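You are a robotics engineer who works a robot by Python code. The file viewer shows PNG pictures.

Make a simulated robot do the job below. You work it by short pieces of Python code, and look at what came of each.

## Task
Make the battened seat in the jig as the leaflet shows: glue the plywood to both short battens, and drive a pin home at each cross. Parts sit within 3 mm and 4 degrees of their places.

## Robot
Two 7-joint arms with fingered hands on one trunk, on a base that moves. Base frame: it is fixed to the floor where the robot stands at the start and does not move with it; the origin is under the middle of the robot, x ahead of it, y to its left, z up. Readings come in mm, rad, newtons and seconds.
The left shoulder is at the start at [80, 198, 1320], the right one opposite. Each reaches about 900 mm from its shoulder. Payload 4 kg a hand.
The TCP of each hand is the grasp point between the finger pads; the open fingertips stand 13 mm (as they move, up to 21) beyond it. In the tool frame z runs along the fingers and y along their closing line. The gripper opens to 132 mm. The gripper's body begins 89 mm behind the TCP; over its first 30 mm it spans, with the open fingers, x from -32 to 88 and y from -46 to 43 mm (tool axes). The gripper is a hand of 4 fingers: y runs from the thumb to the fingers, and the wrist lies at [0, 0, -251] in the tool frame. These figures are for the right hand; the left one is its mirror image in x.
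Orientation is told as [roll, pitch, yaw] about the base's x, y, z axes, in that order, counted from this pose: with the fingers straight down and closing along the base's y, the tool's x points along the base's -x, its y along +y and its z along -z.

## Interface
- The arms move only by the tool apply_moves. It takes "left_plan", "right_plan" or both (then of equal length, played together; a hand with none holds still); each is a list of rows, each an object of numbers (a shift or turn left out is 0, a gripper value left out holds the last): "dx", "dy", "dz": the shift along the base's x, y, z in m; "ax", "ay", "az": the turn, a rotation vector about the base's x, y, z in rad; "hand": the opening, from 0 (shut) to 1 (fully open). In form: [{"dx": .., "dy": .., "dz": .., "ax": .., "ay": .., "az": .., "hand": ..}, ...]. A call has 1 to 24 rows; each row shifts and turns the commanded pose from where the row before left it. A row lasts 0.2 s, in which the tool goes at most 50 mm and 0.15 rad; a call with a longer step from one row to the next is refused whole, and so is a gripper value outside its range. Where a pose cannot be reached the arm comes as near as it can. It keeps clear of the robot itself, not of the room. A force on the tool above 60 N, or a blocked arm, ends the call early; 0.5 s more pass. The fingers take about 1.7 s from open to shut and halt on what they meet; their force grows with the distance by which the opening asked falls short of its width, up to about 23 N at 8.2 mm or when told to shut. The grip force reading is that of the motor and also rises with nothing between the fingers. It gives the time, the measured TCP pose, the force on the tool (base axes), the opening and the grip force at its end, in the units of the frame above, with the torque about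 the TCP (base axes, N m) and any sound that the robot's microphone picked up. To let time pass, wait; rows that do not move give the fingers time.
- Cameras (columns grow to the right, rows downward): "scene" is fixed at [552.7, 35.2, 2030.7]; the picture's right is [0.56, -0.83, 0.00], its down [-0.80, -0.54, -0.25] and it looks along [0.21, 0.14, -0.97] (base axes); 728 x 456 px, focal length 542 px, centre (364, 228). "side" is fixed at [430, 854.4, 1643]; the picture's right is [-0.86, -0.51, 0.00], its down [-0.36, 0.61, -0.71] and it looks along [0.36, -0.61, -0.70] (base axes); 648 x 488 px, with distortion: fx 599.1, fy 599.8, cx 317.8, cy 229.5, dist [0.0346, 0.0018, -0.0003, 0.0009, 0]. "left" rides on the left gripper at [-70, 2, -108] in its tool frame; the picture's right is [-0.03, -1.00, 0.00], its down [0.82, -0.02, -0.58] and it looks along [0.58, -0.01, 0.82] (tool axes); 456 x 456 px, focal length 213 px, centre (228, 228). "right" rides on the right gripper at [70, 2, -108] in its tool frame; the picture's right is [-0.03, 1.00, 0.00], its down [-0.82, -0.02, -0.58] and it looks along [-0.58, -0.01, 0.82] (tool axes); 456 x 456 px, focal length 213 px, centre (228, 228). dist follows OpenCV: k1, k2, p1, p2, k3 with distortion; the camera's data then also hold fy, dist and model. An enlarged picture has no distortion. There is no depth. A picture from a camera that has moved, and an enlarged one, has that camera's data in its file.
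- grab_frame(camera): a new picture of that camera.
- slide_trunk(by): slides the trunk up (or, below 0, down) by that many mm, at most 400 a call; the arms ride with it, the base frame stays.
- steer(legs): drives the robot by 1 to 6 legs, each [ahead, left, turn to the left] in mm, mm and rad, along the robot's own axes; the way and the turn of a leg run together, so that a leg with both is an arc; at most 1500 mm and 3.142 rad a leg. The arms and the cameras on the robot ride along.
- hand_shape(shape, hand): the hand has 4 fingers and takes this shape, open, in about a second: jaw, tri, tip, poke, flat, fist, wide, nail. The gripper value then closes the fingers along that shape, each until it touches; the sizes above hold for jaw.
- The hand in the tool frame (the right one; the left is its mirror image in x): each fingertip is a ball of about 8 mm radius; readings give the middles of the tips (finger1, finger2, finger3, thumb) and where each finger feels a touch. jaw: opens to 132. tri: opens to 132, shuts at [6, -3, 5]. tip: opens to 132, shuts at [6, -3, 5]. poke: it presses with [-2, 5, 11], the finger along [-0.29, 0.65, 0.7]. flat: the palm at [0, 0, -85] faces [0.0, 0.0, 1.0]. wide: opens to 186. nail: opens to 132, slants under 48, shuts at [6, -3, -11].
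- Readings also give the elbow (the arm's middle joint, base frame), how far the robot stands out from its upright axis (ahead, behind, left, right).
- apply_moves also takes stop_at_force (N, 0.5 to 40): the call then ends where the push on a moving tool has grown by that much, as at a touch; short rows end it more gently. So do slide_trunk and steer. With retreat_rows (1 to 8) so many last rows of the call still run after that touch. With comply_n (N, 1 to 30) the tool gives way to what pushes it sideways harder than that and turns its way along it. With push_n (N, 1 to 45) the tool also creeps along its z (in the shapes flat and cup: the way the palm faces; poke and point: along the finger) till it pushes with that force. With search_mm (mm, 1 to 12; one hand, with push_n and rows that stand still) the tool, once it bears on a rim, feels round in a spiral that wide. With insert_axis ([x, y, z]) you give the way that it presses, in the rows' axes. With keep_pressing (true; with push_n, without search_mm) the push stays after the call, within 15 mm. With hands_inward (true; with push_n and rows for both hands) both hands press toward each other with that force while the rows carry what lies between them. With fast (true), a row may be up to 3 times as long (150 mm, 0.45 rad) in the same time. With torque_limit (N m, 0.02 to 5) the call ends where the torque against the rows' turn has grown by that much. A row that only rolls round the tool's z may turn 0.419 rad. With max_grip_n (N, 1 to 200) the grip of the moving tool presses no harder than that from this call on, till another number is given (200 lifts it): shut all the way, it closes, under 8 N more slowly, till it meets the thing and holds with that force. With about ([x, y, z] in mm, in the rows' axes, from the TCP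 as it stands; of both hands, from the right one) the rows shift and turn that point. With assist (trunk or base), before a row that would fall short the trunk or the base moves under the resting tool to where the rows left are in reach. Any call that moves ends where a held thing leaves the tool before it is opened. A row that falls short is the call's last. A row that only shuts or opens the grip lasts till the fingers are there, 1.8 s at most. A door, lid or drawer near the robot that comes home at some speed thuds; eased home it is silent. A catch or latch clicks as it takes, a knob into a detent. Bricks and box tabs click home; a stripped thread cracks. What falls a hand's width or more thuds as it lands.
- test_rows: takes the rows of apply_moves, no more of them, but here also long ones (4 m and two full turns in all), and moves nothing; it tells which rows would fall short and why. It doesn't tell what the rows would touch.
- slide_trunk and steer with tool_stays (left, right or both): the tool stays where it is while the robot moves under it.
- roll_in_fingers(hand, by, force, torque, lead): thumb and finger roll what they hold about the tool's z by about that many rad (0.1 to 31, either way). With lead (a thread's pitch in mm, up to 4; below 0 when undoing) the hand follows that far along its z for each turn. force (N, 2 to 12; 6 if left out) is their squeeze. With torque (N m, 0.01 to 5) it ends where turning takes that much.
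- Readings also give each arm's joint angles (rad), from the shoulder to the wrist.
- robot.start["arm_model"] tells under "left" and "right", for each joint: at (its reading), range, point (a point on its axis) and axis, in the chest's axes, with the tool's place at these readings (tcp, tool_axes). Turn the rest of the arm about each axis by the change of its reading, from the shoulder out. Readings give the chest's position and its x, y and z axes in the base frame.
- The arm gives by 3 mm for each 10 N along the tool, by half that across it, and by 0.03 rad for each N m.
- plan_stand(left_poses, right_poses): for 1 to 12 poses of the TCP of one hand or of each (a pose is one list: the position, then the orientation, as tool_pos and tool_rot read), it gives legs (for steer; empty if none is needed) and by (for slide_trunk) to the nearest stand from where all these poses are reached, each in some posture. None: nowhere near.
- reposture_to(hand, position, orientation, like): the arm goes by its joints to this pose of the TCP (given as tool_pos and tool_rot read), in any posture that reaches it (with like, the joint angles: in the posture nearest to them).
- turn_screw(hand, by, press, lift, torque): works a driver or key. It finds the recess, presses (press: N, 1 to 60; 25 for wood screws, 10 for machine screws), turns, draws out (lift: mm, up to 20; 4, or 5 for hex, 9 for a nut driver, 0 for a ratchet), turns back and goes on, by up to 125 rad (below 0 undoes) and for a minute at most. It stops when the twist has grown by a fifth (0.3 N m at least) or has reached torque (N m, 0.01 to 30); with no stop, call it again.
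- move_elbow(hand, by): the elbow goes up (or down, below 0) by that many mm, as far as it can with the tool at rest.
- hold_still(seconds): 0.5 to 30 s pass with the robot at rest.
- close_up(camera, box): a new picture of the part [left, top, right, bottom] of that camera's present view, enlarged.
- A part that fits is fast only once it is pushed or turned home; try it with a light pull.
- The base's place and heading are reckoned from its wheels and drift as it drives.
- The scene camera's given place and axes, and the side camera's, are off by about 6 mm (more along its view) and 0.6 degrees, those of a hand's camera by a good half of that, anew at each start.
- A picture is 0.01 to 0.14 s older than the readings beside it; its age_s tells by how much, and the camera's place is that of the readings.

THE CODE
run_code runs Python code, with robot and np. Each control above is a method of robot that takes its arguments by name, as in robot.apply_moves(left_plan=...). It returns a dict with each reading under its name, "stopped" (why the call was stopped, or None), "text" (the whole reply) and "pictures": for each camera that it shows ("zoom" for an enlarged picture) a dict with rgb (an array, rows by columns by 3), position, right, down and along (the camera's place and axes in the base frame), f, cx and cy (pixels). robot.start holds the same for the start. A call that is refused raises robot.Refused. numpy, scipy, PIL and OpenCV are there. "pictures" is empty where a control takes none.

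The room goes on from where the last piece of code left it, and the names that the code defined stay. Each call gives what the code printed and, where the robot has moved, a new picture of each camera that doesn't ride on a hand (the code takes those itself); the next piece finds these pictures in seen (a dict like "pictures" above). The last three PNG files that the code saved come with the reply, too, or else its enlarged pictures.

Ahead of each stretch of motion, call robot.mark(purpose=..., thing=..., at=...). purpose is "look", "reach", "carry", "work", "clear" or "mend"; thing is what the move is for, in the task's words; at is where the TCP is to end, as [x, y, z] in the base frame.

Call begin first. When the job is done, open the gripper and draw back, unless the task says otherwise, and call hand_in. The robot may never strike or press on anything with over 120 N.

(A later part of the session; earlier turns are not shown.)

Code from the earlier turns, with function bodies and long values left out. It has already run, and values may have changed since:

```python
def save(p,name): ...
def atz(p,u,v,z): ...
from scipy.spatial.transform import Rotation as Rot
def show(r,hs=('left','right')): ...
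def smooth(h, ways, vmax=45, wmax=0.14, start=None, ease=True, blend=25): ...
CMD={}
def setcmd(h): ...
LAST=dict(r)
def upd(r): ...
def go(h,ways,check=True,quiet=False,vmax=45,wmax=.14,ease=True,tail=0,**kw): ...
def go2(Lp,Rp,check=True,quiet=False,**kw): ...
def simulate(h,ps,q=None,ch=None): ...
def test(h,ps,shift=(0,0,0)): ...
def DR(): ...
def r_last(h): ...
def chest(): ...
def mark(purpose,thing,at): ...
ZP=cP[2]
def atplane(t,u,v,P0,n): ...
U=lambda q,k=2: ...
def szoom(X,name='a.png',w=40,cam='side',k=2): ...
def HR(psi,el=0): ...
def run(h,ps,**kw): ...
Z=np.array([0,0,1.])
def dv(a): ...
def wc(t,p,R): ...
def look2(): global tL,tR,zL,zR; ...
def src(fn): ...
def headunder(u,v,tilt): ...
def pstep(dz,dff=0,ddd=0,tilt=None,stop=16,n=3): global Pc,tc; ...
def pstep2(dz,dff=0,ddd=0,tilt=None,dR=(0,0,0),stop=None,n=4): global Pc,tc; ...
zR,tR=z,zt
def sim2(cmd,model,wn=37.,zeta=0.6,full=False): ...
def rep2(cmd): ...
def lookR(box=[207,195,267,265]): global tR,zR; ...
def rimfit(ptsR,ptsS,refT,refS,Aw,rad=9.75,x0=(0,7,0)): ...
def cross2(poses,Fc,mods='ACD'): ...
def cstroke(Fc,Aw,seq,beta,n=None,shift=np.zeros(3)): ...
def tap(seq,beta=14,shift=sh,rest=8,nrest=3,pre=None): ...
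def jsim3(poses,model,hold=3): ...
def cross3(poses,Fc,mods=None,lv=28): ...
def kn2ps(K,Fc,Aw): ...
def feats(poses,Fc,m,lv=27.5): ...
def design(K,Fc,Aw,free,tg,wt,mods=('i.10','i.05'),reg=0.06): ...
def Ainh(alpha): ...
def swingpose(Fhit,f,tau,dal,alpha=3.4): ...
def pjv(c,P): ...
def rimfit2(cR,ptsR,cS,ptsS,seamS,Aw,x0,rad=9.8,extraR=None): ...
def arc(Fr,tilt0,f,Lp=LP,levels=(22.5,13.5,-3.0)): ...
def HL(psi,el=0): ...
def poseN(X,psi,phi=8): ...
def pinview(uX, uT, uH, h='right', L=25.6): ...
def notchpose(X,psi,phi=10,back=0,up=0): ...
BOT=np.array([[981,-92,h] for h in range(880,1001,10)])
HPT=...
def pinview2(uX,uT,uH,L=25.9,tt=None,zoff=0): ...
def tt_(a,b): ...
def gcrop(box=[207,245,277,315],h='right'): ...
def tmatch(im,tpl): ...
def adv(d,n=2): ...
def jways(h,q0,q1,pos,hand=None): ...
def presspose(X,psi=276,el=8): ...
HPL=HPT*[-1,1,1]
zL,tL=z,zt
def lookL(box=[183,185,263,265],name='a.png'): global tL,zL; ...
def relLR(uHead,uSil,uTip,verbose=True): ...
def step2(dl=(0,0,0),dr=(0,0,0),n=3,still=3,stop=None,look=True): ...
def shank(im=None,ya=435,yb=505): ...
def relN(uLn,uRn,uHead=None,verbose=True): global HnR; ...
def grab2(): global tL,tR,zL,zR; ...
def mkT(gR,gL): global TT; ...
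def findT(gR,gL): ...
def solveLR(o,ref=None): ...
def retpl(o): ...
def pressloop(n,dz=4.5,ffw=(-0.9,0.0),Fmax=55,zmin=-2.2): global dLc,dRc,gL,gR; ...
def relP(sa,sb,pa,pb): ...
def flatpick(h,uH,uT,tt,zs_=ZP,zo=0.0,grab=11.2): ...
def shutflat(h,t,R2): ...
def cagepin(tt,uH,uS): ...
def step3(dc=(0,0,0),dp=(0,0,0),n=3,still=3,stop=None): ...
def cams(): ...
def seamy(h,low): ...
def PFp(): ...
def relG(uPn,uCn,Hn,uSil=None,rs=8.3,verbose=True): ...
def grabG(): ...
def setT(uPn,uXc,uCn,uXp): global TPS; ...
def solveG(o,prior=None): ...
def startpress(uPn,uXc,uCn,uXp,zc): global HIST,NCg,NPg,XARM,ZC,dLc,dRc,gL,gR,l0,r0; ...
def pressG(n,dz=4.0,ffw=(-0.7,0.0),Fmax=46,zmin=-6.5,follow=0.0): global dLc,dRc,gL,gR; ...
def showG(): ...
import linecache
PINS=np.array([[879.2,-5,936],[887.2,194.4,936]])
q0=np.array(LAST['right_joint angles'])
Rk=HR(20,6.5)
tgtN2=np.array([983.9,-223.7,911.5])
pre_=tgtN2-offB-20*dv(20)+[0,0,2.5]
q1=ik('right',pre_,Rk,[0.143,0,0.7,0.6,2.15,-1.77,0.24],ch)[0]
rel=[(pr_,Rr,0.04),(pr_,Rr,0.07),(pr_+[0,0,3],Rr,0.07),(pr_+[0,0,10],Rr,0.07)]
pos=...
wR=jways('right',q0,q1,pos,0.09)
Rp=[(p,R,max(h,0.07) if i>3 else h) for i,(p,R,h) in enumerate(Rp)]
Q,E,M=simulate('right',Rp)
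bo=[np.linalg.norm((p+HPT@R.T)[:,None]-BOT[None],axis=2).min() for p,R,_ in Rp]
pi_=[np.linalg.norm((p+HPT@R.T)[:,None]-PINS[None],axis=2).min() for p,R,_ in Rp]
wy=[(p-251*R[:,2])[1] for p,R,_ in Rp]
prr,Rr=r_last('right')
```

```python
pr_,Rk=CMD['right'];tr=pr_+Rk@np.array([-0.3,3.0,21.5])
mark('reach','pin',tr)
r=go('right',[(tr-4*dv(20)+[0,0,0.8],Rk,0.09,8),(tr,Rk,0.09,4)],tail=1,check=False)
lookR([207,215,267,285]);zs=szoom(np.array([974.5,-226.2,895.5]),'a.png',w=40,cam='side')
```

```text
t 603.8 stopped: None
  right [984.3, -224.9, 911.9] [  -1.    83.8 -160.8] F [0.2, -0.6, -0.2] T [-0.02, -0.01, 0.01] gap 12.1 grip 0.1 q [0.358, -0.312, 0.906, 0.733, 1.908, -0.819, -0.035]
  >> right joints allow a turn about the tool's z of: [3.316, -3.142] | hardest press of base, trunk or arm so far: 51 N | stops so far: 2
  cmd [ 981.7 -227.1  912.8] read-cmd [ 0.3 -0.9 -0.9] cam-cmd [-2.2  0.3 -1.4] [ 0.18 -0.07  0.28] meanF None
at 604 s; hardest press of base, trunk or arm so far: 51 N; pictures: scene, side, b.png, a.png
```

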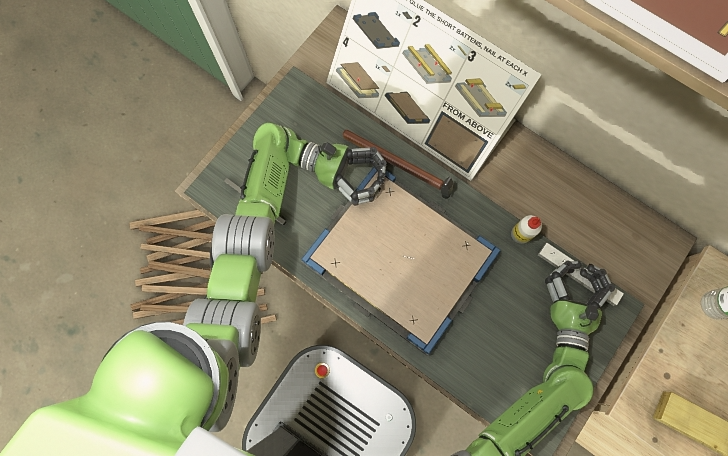

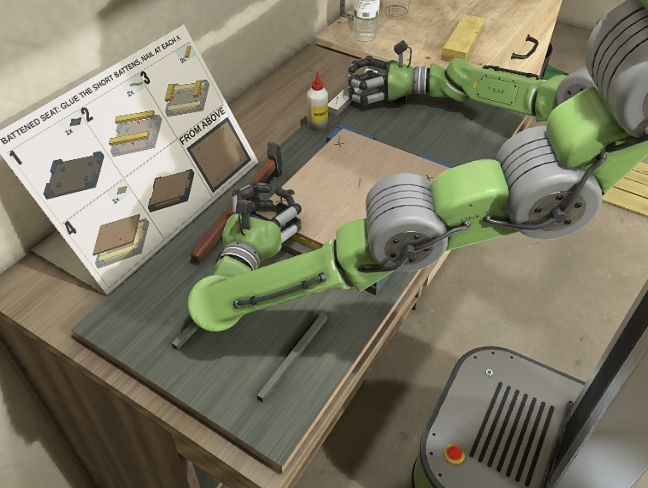

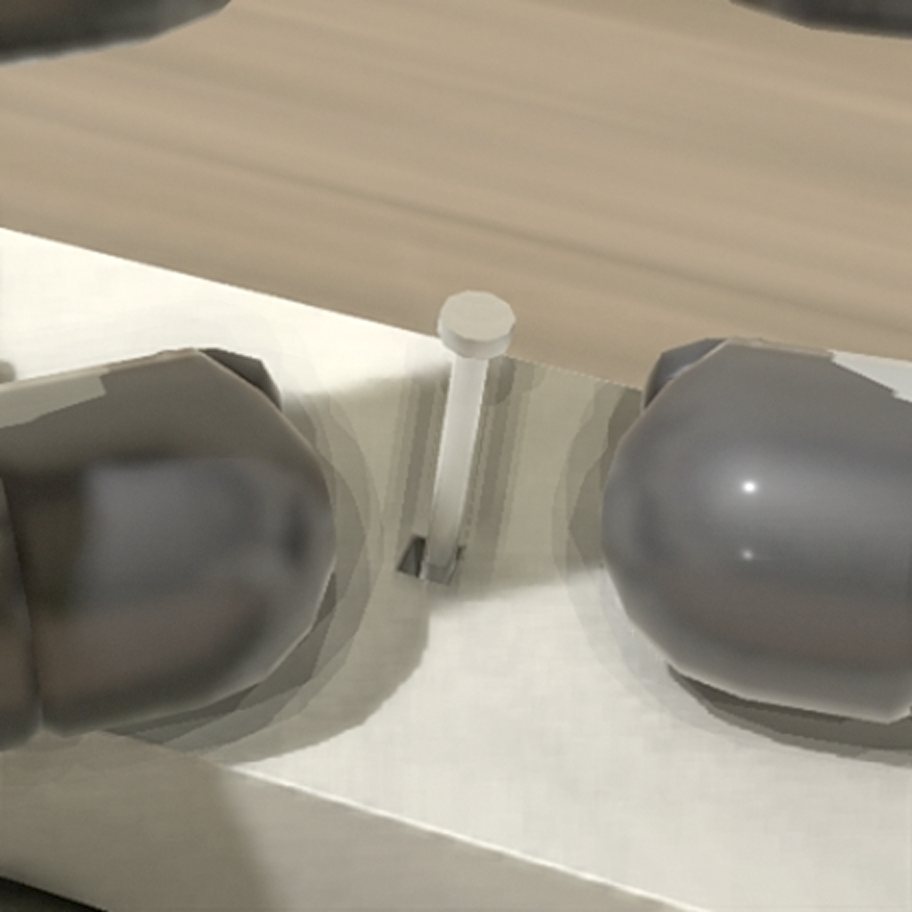

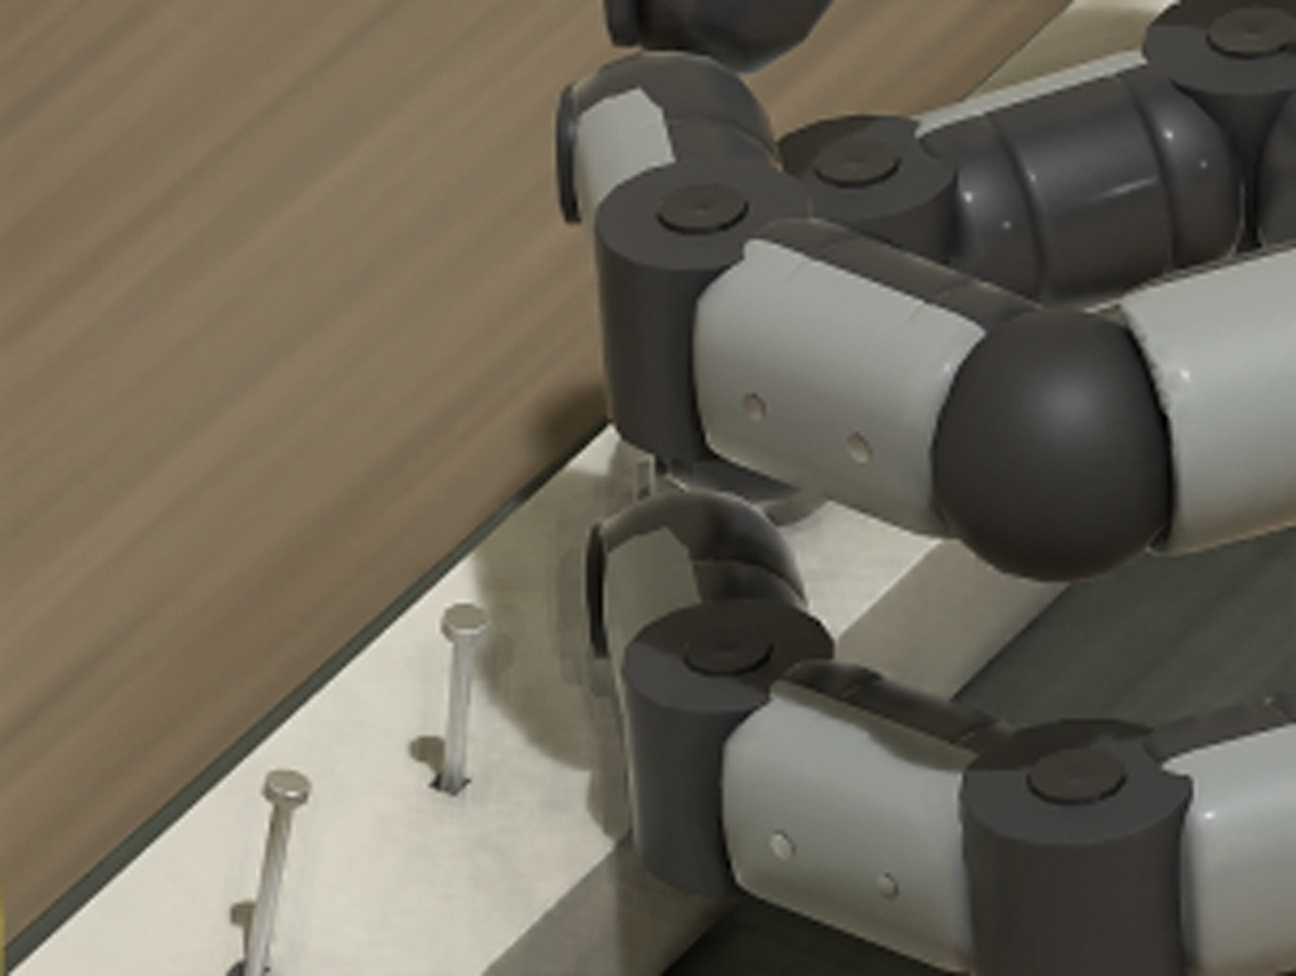

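```python
pr_,Rk=CMD['right'];tr=pr_+Rk@np.array([-0.1,-0.4,1.0])
mark('reach','pin',tr)
r=run('right',[(tr,Rk,0.09),(tr,Rk,0.09)])
r=robot.apply_moves(right_plan=[{'hand':0.0},{},{}],max_grip_n=5);upd(r);show(r,('right',));print(r['right_fingertips'],r.get('right_touch'),r.get('right_mean force'))
lookR([207,215,267,285])
```

```text
t 604.3 stopped: None
  right [984.2, -222.8, 911.2] [  -1.3   83.7 -161.2] F [-1.0, 1.2, -0.6] T [-0.01, 0.02, 0.03] gap 12.1 grip 0.1 q [0.354, -0.312, 0.908, 0.735, 1.906, -0.813, -0.035]
  >> right joints allow a turn about the tool's z of: [3.316, -3.142] | hardest press of base, trunk or arm so far: 51 N | stops so far: 2
 tips [[17.8, 13.4, -11.2], [-17.6, 13.6, -11.3], [-16.8, -14.8, -11.2], [18.1, -13.4, -11.0]] touch None meanF None
t 605.6 stopped: None
  right [984.3, -222.6, 911.0] [  -1.3   83.7 -161.2] F [0.5, 0.0, 0.0] T [-0.01, -0.04, -0.01] gap 0.0 grip 4.8 q [0.354, -0.312, 0.908, 0.735, 1.906, -0.813, -0.035]
  >> right joints allow a turn about the tool's z of: [3.316, -3.142] | hardest press of base, trunk or arm so far: 51 N | stops so far: 2
[[17.7, 5.6, -11.3], [-17.9, 6.6, -11.7], [-18.5, -5.1, -11.0], [18.2, -6.9, -10.3]] None [0.09, -0.07, 0.12]
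at 606 s; hardest press of base, trunk or arm so far: 51 N; pictures: scene, side, b.png
```

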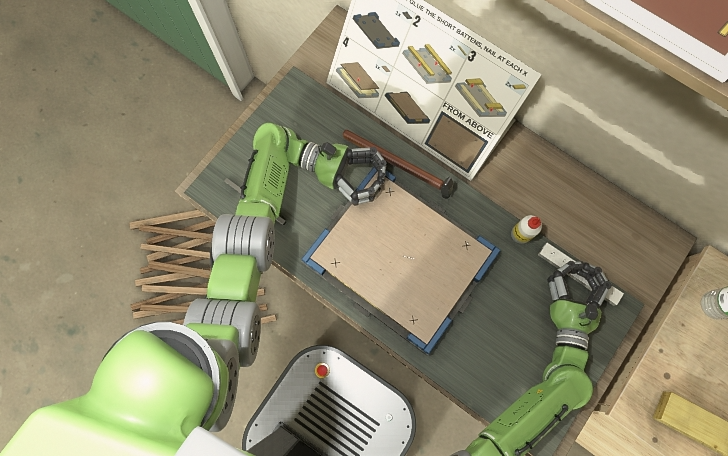

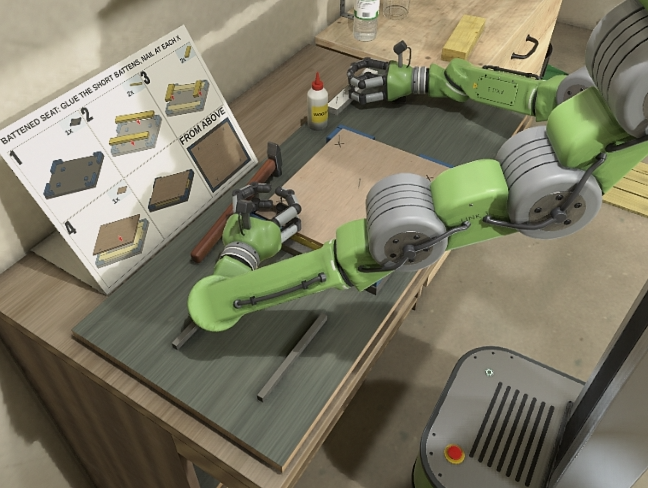

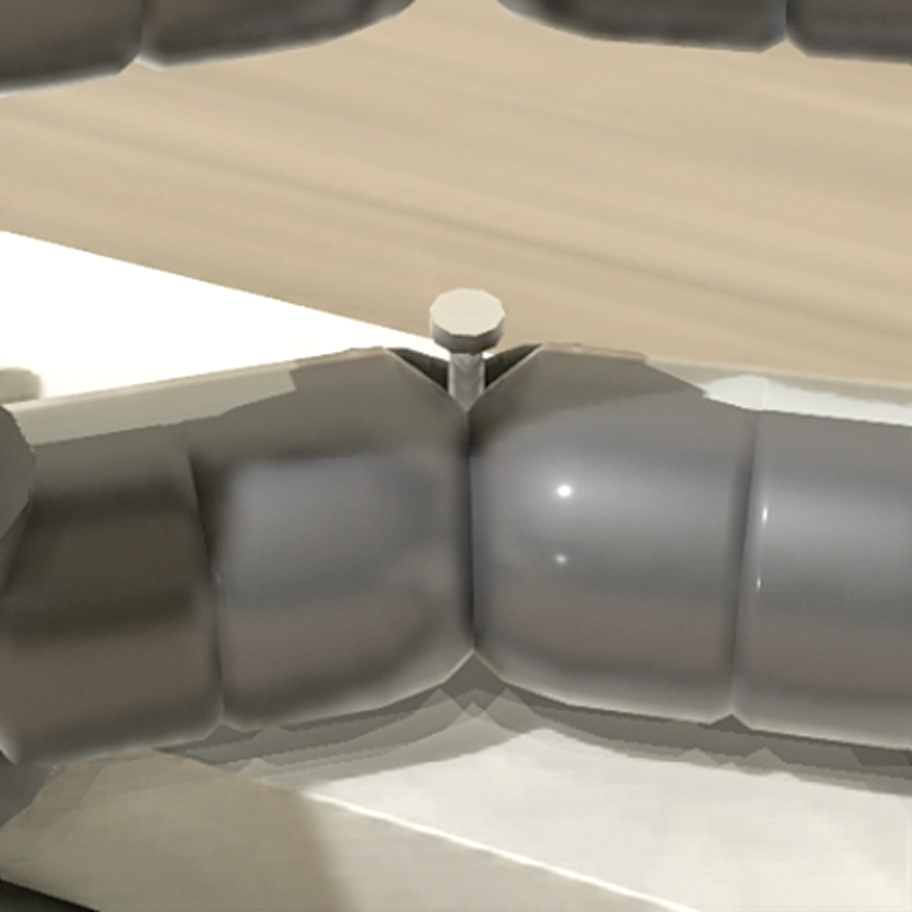

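```python
pr_,Rk=CMD['right'];ch=chest()
mark('carry','pin',[875,-40,1000])
r=run('right',[(pr_+Rk[:,0]*d,Rk,0.0) for d in(2,6,11,16)],max_grip_n=11,stop_at_force=6)
lookR([207,215,267,285]);print(atplane(tR,467/2,312/2,[0,0,-4.0],np.array([0,0,1.])))
pr_,Rk=CMD['right'];pl,Rl=CMD['left']
Rc_=HR(76,0);rdyR=np.array([877,-20,995.])
Rp=smooth('right',[(pr_+[-14,-4,26],Rk,0.0,25),(np.array([925,-190,975.]),HR(38,4),0.0),(np.array([890,-110,995.]),HR(60,2),0.0),(rdyR,Rc_,0.0)],vmax=40)
Qr,E,M=simulate('right',Rp);print(len(Rp),Qr[-1].round(2),E.max().round(1),M.round())
print('bottle',[np.linalg.norm((p+HPT@R.T)[:,None]-BOT[None],axis=2).min().round() for p,R,_ in Rp],'wristy',min((p-251*R[:,2])[1] for p,R,_ in Rp))
Rf=HL(267,8);rdyL=np.array([889,75,1000.])
Lp=smooth('left',[(pl+[0,4,25],Rl,0.03,20),(np.array([887,190,998.]),HL(278,4),0.0),(rdyL,Rf,0.0)],vmax=35);Ql,E,M=simulate('left',Lp);print(len(Lp),Ql[-1].round(2),E.max().round(1),M.min().round())
print('pins',[np.linalg.norm((p+HPL@R.T)[:,None]-PINS[None],axis=2).min().round() for p,R,_ in Lp])
```

```text
t 607.0 stopped: None
  right [984.9, -222.9, 928.4] [  -1.    83.8 -160.9] F [0.4, -0.1, -0.4] T [0.02, 0.02, 0.01] gap 0.0 grip 4.6 q [0.353, -0.351, 0.967, 0.754, 1.854, -0.806, 0.028]
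  >> right joints allow a turn about the tool's z of: [3.316, -3.316] | hardest press of base, trunk or arm so far: 51 N | stops so far: 2
 tips [[18.1, 6.2, -11.9], [-17.9, 6.6, -11.7], [-18.5, -5.1, -11.0], [17.8, -6.8, -12.0]] touch None meanF None
[-10.63805688   0.84829143  -4.        ]
10 [ 0.19 -0.17  1.    0.6   2.15 -1.82  0.43] 0.0 [50. 40. 38. 40. 43. 48. 54. 64. 77. 86.]
bottle [np.float64(118.0), np.float64(121.0), np.float64(117.0), np.float64(118.0), np.float64(110.0), np.float64(100.0), np.float64(88.0), np.float64(80.0), np.float64(75.0), np.float64(76.0)] wristy -342.1076803157448
7 [ 0.23  0.33  0.83  0.19  2.2  -2.29  0.58] 0.0 155.0
pins [np.float64(27.0), np.float64(32.0), np.float64(42.0), np.float64(52.0), np.float64(55.0), np.float64(51.0), np.float64(56.0)]
at 607 s; hardest press of base, trunk or arm so far: 51 N; pictures: scene, side, b.png
```

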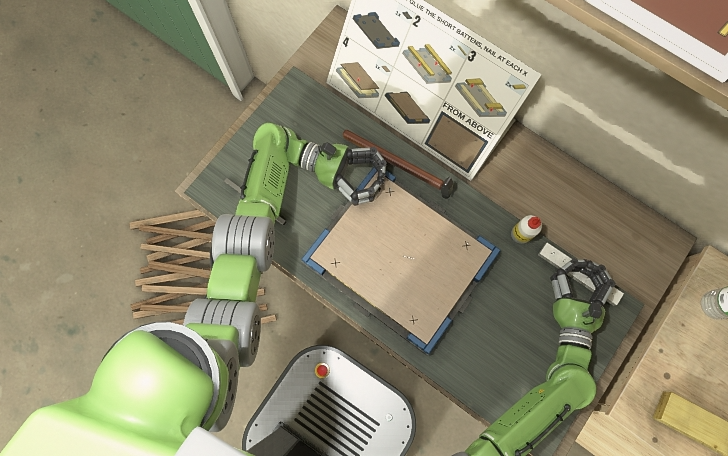

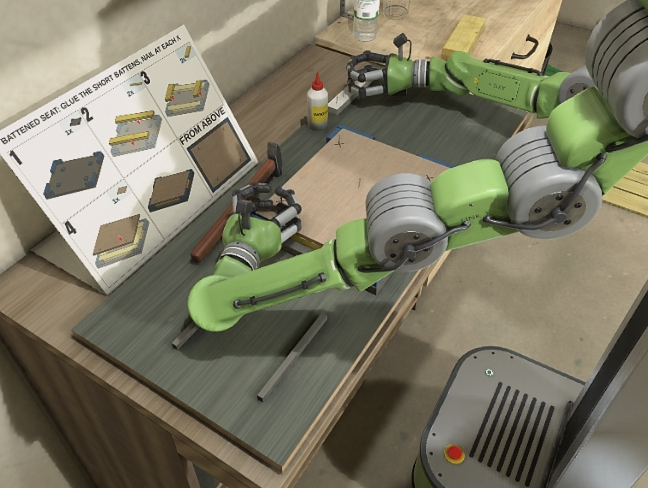

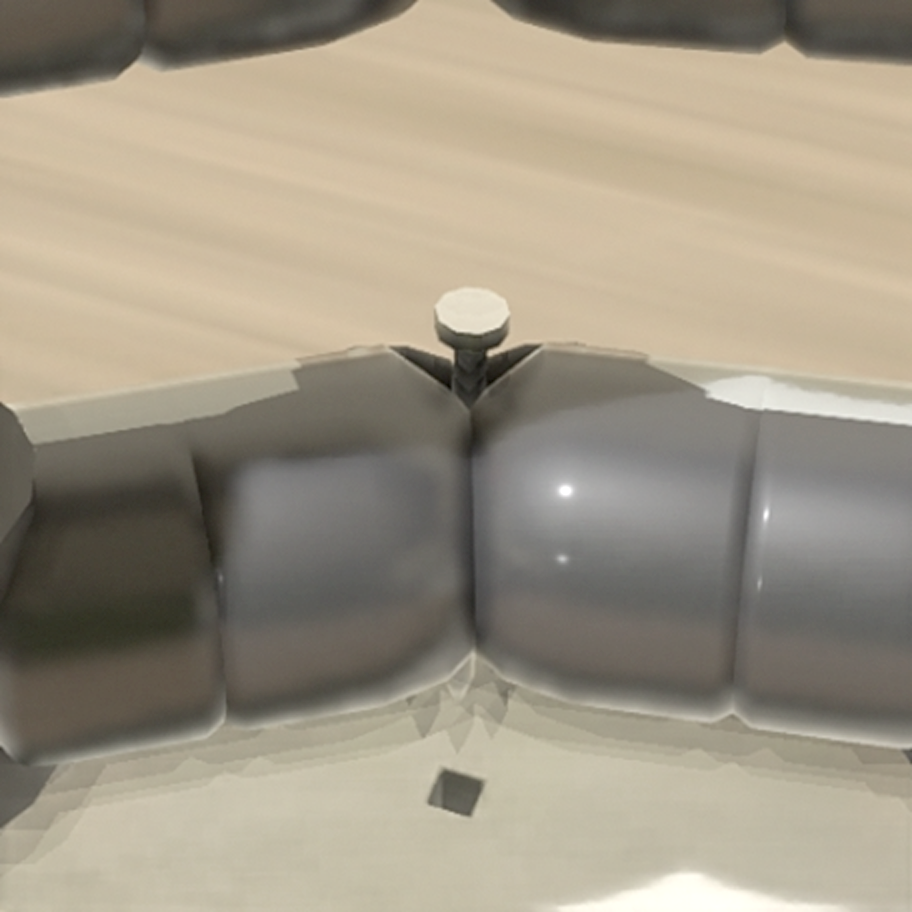

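```python
rdyR=np.array([864,-25,992.]);rdyL=np.array([876,75,998.])
Rp=smooth('right',[(pr_+[-12,-4,26],Rk,0.0,25),(np.array([925,-190,975.]),HR(38,4),0.0),(np.array([888,-110,992.]),HR(60,2),0.0),(rdyR,Rc_,0.0)],vmax=40)
Qr,E,M=simulate('right',Rp);print(len(Rp),E.max().round(1),M.min().round())
Lp=smooth('left',[(pl+[0,4,25],Rl,0.03,18),(np.array([884,190,998.]),HL(278,4),0.0),(rdyL,Rf,0.0)],vmax=25);Ql,E,M=simulate('left',Lp);print(len(Lp),E.max().round(1),M.min().round())
mark('carry','pin',rdyR)
r=go2(Lp,Rp,max_grip_n=11)
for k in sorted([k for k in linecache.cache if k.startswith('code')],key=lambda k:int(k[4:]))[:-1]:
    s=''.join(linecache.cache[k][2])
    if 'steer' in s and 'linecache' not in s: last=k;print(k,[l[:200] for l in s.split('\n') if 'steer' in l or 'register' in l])
```

```text
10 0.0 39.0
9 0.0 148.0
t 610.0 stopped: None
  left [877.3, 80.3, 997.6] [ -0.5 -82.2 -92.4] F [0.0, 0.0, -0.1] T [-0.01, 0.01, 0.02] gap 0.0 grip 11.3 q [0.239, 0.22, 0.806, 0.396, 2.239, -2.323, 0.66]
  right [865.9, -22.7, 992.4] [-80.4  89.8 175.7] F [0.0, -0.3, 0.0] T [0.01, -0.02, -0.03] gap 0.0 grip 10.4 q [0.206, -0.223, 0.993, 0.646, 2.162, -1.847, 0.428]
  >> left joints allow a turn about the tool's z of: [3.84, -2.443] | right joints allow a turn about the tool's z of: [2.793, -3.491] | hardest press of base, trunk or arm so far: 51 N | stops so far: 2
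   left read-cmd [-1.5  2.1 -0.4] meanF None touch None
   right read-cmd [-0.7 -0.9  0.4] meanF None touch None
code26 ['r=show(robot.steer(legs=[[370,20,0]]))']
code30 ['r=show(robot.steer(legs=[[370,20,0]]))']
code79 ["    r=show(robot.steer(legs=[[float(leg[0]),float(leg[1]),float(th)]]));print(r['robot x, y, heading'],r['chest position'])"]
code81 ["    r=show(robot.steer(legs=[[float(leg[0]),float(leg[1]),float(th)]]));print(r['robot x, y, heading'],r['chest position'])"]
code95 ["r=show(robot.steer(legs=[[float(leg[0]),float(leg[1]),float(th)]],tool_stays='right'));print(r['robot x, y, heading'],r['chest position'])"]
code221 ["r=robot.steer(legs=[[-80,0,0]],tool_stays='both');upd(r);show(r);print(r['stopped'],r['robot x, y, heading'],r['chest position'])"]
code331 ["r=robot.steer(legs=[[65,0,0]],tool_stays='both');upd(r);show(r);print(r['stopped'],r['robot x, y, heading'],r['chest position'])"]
at 610 s; hardest press of base, trunk or arm so far: 51 N; pictures: scene, side
```

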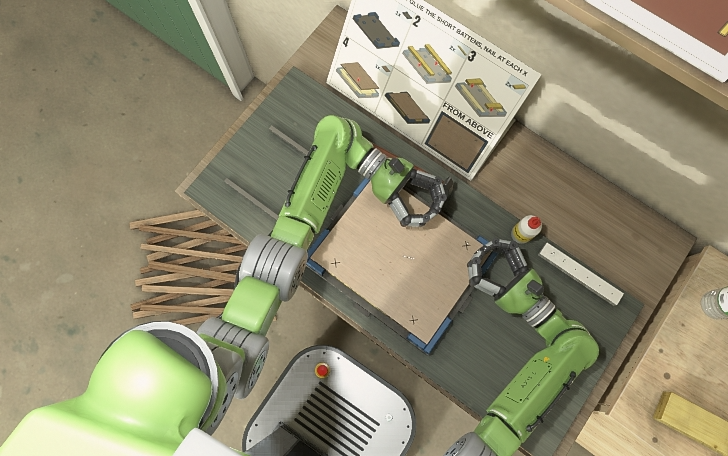

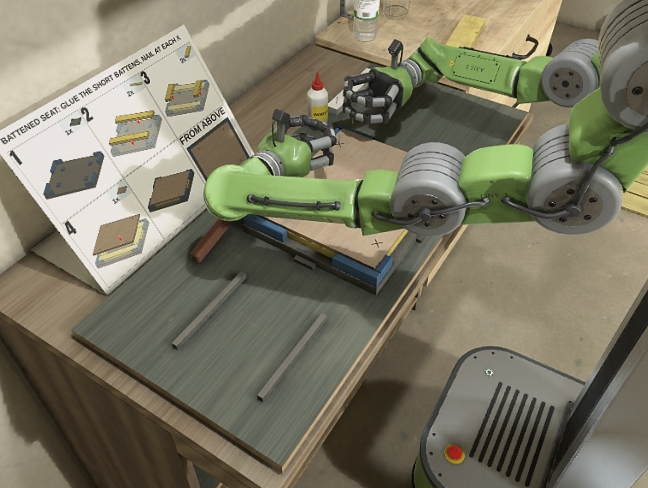

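```python
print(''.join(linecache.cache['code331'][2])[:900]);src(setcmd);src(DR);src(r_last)
c0={h:(CMD[h][0].copy(),CMD[h][1].copy()) for h in CMD};rd0={h:r_last(h) for h in CMD};b0=np.array(LAST['robot x, y, heading'])
mark('carry','pin',rdyR+[-182,8,0])
r=robot.steer(legs=[[-182,10,0]]);upd(r);show(r);print(r['stopped'],r['robot x, y, heading'],r['chest position'],b0)
b1=np.array(r['robot x, y, heading']);Zr=Rot.from_rotvec([0,0,b1[2]-b0[2]]).as_matrix()
for h in CMD:
    CMD[h]=(r_last(h)[0]+(c0[h][0]-rd0[h][0]),Zr@c0[h][1]);print(h,CMD[h][0].round(1))
lookR([187,190,287,300]);lookL([168,150,288,270],'a.png')
```

```text
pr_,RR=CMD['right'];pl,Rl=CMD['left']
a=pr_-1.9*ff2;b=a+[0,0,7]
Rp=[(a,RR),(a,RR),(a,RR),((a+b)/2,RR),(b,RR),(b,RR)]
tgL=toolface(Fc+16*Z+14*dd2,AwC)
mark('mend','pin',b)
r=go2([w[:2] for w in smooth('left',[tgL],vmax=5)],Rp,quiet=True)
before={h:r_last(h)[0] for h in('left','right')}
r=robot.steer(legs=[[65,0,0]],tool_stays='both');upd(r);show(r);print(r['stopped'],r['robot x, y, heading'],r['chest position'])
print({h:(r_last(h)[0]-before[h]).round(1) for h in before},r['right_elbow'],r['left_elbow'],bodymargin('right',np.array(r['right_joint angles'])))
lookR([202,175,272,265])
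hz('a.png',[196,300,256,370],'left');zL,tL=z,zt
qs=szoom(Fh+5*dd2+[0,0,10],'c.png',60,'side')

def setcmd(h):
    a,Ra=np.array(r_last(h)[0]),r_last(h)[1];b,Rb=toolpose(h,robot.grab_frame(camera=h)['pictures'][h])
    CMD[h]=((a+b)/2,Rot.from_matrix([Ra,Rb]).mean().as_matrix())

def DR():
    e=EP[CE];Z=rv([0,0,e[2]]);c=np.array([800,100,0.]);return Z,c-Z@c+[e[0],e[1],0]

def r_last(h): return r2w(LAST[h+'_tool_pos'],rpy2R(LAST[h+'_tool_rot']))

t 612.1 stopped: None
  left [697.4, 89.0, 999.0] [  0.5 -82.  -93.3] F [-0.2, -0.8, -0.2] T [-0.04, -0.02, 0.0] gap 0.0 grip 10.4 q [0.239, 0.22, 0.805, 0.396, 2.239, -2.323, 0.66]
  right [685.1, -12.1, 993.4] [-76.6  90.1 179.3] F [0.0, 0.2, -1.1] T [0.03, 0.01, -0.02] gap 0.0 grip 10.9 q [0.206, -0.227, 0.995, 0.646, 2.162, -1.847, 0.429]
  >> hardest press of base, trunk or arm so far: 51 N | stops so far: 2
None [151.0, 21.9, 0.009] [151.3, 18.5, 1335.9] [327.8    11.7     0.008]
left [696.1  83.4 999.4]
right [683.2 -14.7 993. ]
at 613 s; hardest press of base, trunk or arm so far: 51 N; pictures: scene, side, b.png, a.png
```

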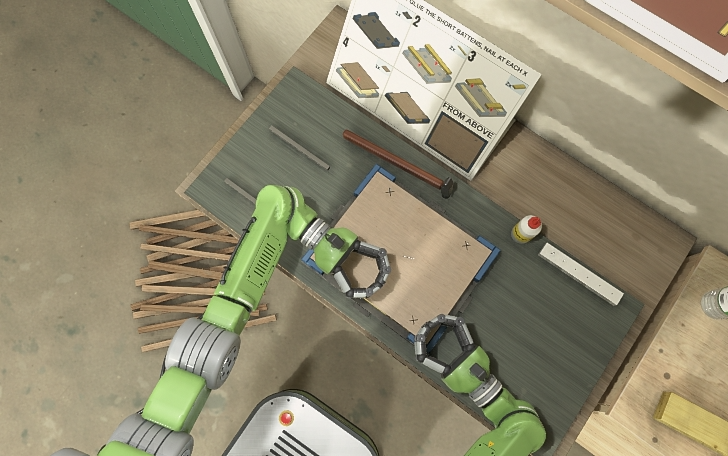

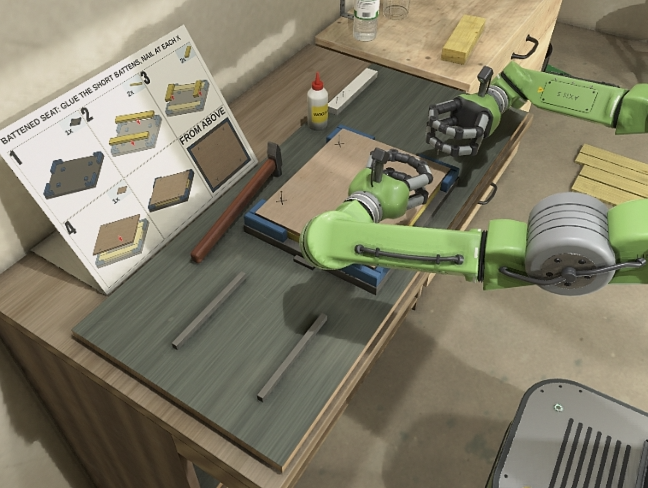

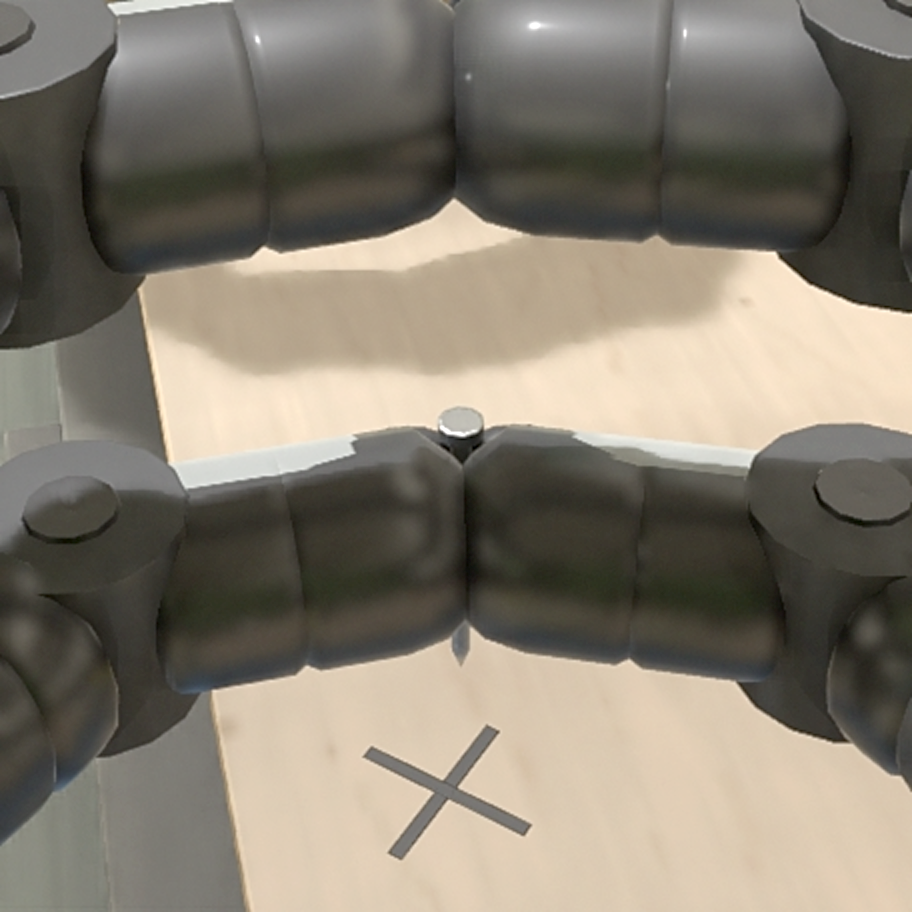

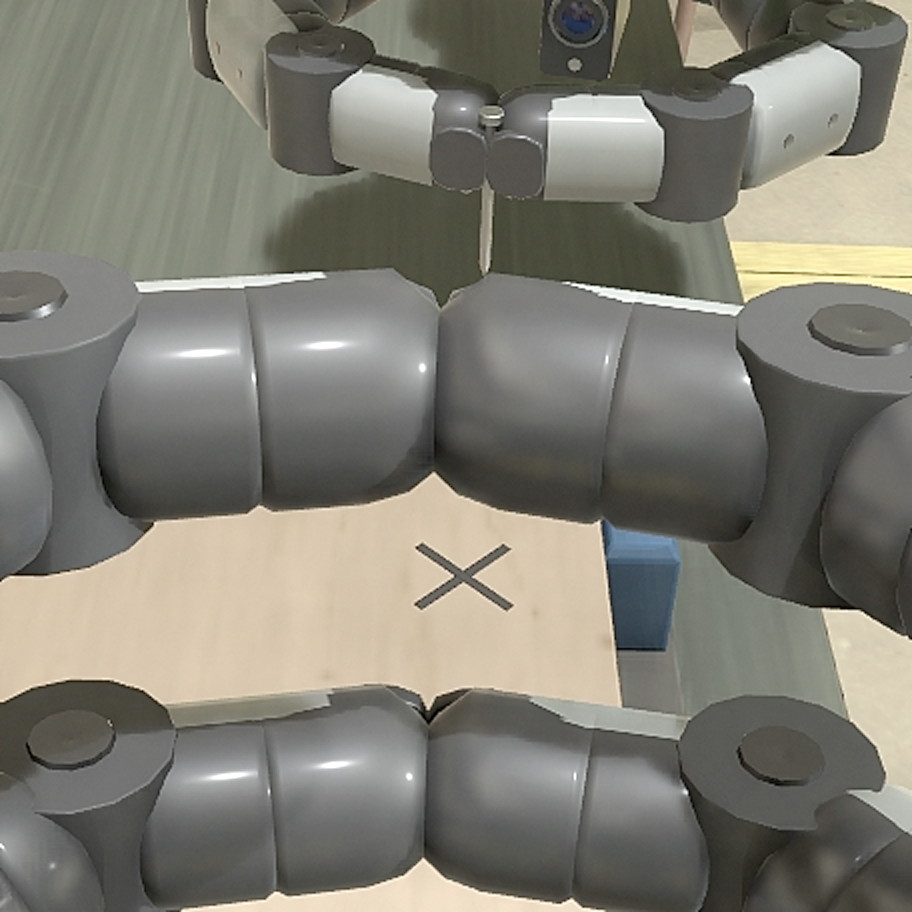

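```python
CAGE,PRESS='right','left';dd2=dv(76);ff2=HR(76,0)[:,1];B=np.array([ff2,dd2,Z])
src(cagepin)
prr,Rr=r_last('right');plr,Rlr=r_last('left')
Xr_=atz(wc(tR,prr,Rr),446/2,791/2,ZP);Xl_=atz(wc(tL,plr,Rlr),464/2,577/2,ZP);print(Xr_.round(1),Xl_.round(1))
Hn=atplane(tR,461/2,421/2,[0,0,-4.0],np.array([0,0,1.]));Tn=atplane(tR,461/2,666/2,[0,0,-4.0],np.array([0,0,1.]));print(Hn.round(2),Tn.round(2),np.linalg.norm(Hn-Tn))
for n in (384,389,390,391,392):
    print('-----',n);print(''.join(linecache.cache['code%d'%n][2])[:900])
```

```text
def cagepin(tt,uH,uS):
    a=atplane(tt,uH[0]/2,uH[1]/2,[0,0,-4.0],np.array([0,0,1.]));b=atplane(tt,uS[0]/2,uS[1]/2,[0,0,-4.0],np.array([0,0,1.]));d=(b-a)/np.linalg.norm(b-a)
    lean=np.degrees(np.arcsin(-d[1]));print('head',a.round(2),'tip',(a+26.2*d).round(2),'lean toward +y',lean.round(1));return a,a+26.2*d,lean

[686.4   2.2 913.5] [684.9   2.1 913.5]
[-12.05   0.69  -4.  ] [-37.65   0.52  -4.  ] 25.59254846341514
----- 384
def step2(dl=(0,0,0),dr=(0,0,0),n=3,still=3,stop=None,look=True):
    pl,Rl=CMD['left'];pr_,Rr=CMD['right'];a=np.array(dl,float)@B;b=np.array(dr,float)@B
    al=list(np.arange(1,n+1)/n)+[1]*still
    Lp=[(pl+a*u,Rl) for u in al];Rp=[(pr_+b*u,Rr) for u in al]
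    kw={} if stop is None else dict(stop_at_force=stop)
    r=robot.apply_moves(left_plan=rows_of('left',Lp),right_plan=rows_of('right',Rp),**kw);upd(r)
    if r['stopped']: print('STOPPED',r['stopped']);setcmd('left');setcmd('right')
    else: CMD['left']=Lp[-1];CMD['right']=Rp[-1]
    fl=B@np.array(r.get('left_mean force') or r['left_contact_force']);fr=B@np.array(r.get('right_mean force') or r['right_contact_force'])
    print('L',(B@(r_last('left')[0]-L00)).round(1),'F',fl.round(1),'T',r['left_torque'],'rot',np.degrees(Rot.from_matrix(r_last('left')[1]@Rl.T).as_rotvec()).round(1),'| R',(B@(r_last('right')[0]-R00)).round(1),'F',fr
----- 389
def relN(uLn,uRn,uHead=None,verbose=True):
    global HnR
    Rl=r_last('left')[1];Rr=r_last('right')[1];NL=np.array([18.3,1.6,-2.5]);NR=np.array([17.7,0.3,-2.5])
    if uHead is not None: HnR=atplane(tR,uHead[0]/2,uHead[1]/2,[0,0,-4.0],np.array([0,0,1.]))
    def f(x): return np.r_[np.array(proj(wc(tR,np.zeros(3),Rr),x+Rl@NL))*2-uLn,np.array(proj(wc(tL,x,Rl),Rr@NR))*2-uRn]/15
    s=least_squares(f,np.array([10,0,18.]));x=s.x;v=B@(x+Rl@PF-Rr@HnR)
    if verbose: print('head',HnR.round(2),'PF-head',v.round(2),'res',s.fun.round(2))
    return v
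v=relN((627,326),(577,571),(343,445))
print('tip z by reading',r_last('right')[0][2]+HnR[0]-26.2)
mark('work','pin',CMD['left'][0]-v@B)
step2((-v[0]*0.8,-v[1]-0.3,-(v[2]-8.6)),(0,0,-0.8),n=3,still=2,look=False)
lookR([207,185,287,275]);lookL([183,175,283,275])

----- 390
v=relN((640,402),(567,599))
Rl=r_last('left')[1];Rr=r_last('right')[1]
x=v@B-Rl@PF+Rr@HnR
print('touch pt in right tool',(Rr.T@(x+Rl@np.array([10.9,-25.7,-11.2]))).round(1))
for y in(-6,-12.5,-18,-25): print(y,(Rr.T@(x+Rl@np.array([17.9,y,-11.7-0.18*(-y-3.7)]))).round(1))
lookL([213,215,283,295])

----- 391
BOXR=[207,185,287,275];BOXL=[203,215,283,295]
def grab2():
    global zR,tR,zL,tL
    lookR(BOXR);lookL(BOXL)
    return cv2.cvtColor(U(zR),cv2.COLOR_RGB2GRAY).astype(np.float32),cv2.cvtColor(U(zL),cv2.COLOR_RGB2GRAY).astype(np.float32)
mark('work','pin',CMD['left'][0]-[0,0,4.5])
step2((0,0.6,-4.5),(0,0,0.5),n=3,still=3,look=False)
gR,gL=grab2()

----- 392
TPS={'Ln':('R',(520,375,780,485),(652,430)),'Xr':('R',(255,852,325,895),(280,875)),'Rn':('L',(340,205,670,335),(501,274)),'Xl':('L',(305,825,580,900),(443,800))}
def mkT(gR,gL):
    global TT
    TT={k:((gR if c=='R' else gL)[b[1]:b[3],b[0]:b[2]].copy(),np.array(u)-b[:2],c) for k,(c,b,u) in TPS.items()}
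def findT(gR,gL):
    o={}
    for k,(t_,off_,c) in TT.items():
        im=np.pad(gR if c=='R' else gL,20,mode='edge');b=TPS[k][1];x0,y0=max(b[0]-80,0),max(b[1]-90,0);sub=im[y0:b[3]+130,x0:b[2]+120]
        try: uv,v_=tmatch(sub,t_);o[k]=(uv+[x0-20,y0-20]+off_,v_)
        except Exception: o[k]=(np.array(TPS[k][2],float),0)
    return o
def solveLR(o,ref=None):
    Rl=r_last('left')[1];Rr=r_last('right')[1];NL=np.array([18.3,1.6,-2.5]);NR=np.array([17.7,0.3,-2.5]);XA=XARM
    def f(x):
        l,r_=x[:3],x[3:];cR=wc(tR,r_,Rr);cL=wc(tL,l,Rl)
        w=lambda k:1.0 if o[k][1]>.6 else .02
at 613 s; hardest press of base, trunk or arm so far: 51 N; pictures: none, as the robot has not moved
```

```python
XNR=np.array([685.9,2.2,ZP]);Tn=np.array([-38.2,0.52,-4.0])
pr_,Rc_=CMD['right'];pl,Rf=CMD['left']
Rc_=HR(76,0);Rf=HL(267,8)
tr=pr_+(XNR+[0,0,4]-(prr+Rr@Tn))
pf=XNR+[0,0,33.7]-Rf@PFp();ph=pf-40*dv(267)+[0,0,10]+(pl-plr)
print(tr.round(1),ph.round(1))
Rp=smooth('right',[(tr+[-1,-5,14],Rc_,0.0),(tr,Rc_,0.0,8)],vmax=20);Lp=smooth('left',[(ph,Rf,0.0)],vmax=14)
print(len(Rp),len(Lp))
mark('carry','pin',tr)
r=go2(Lp+[Lp[-1]],Rp+[Rp[-1]])
P00={h:r_last(h)[0] for h in('left','right')}
lookR([207,205,277,290]);lookL([178,160,278,270],'a.png')
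```

```text
[687.    7.1 955.3] [701.2  24.2 973.6]
5 6
t 614.4 stopped: None
  left [703.6, 29.8, 971.6] [ -0.6 -82.  -92.1] F [-0.3, 0.5, 0.0] T [-0.01, 0.01, 0.0] gap 0.0 grip 10.4 q [0.119, 0.251, 0.695, 0.407, 2.122, -2.115, 0.482]
  right [691.4, 9.1, 954.2] [-88.7  89.7 167.2] F [-0.1, -0.2, 0.1] T [-0.01, 0.03, 0.01] gap 0.0 grip 10.7 q [0.148, -0.127, 0.864, 0.552, 2.15, -1.775, 0.267]
  >> left joints allow a turn about the tool's z of: [3.665, -2.618] | right joints allow a turn about the tool's z of: [2.793, -3.316] | hardest press of base, trunk or arm so far: 51 N | stops so far: 2
   left read-cmd [-0.3  2.2 -2. ] meanF None touch None
   right read-cmd [ 1.7 -1.6 -1.1] meanF None touch None
at 614 s; hardest press of base, trunk or arm so far: 51 N; pictures: scene, side, b.png, a.png
```

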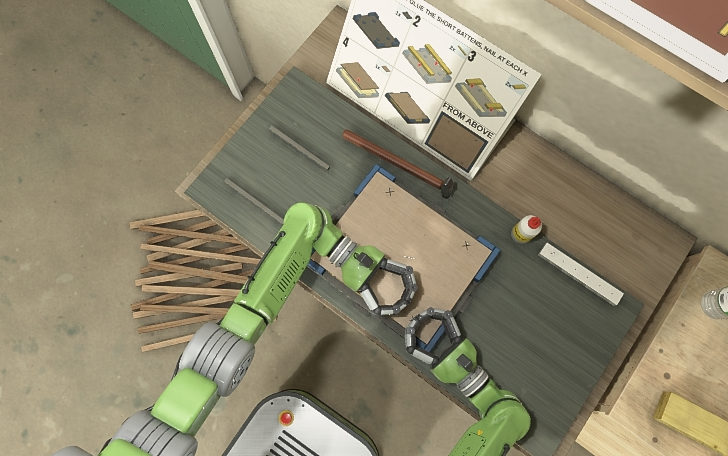

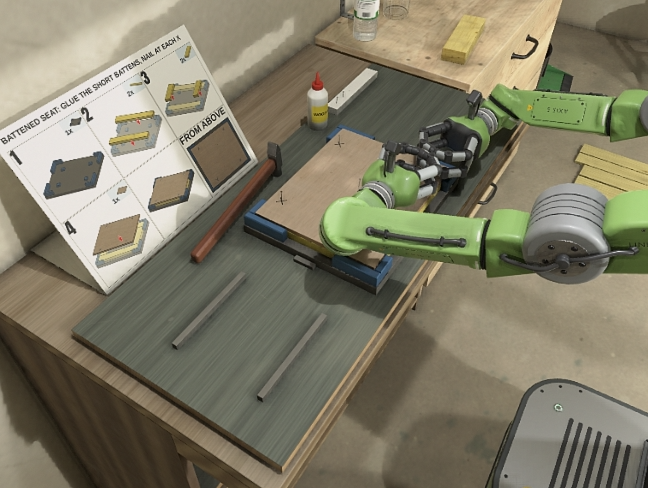

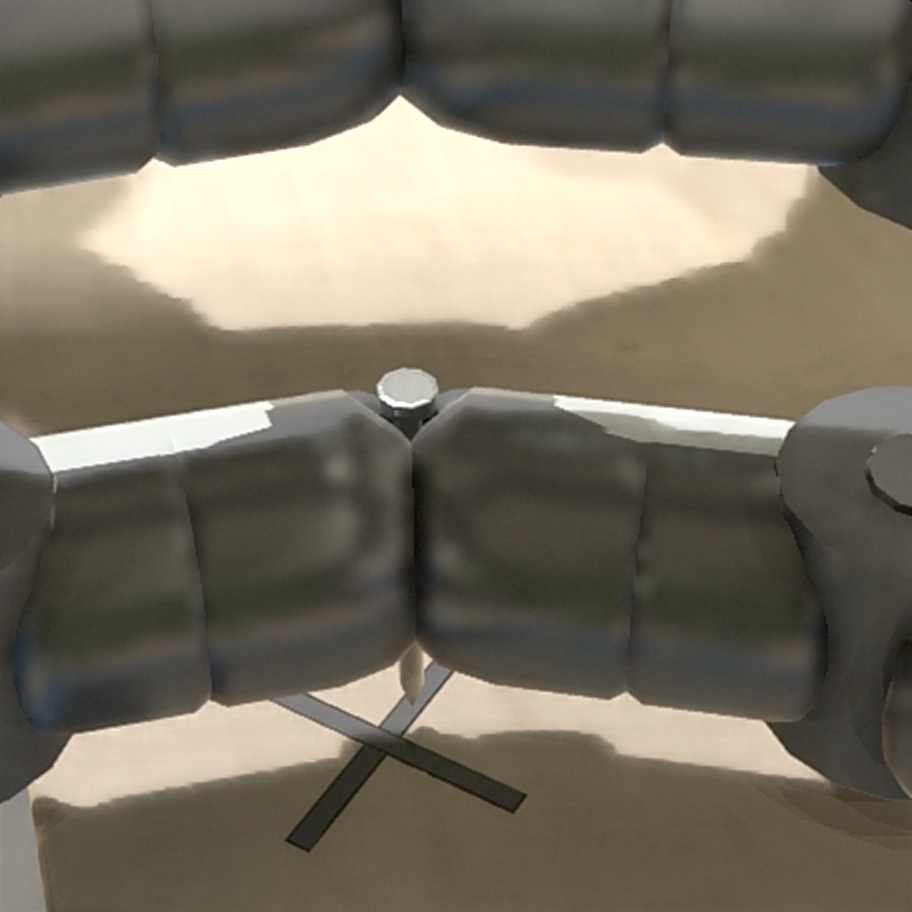

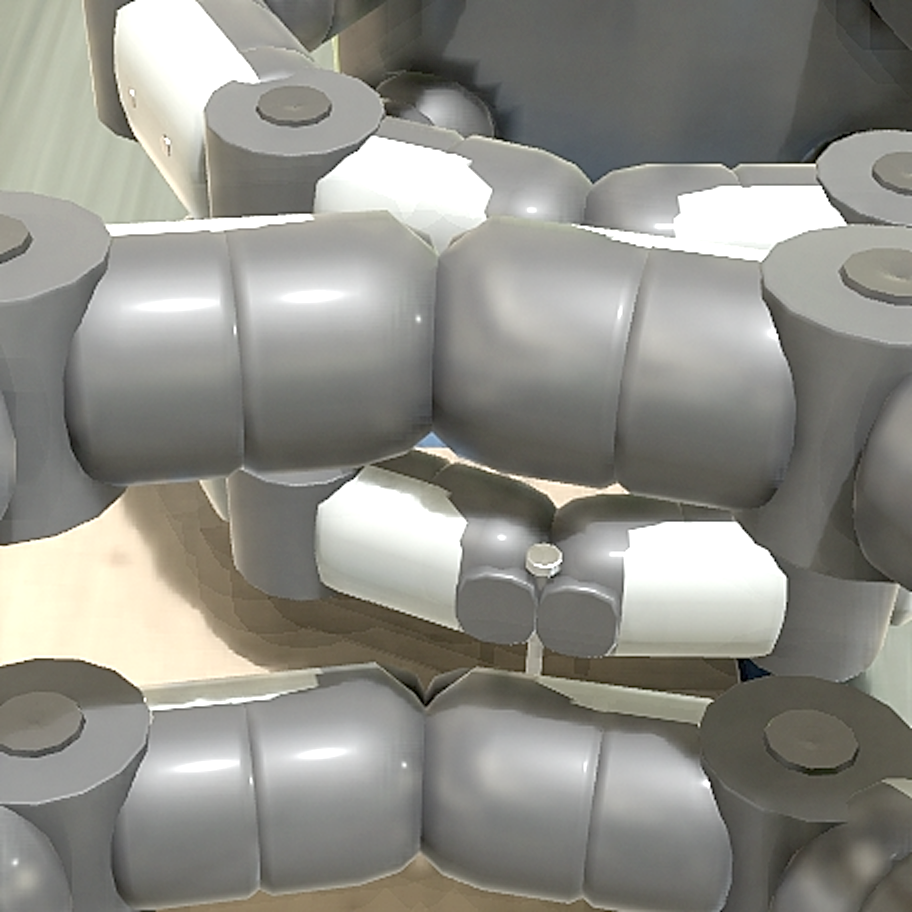

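```python
prr,Rr=r_last('right')
Tn=atplane(tR,413/2,707/2,[0,0,-4.0],np.array([0,0,1.]));Hn=atplane(tR,408/2,387/2,[0,0,-4.0],np.array([0,0,1.]));print(Hn.round(2),Tn.round(2))
X_=atz(wc(tR,prr,Rr),383/2,738/2,ZP);v=B@(X_-(prr+Rr@Tn));print(v.round(2))
mark('carry','pin',CMD['right'][0]+v@B)
step3((v[0],v[1]*0.7,v[2]+1.2),(0,0,0),n=2,still=1)
step3((0,0,-1.6),(0,0,0),n=2,still=2)
lookR([207,205,277,290])
```

```text
[-12.27   0.65  -4.  ] [-38.19   0.78  -4.  ]
[-1.95 -0.24 -2.5 ]
P [-0.1  0.3  0. ] F [-0.8  0.1 -0.4] | C [ 0.2 -1.3 -1.4] F [0.3 0.3 0.2] touch []
P [-0.1  0.3  0. ] F [-0.   0.2  0.2] | C [-0.9  0.5 -2.4] F [ 0.1 -0.1  0.6] touch []
at 617 s; hardest press of base, trunk or arm so far: 51 N; pictures: scene, side, b.png
```

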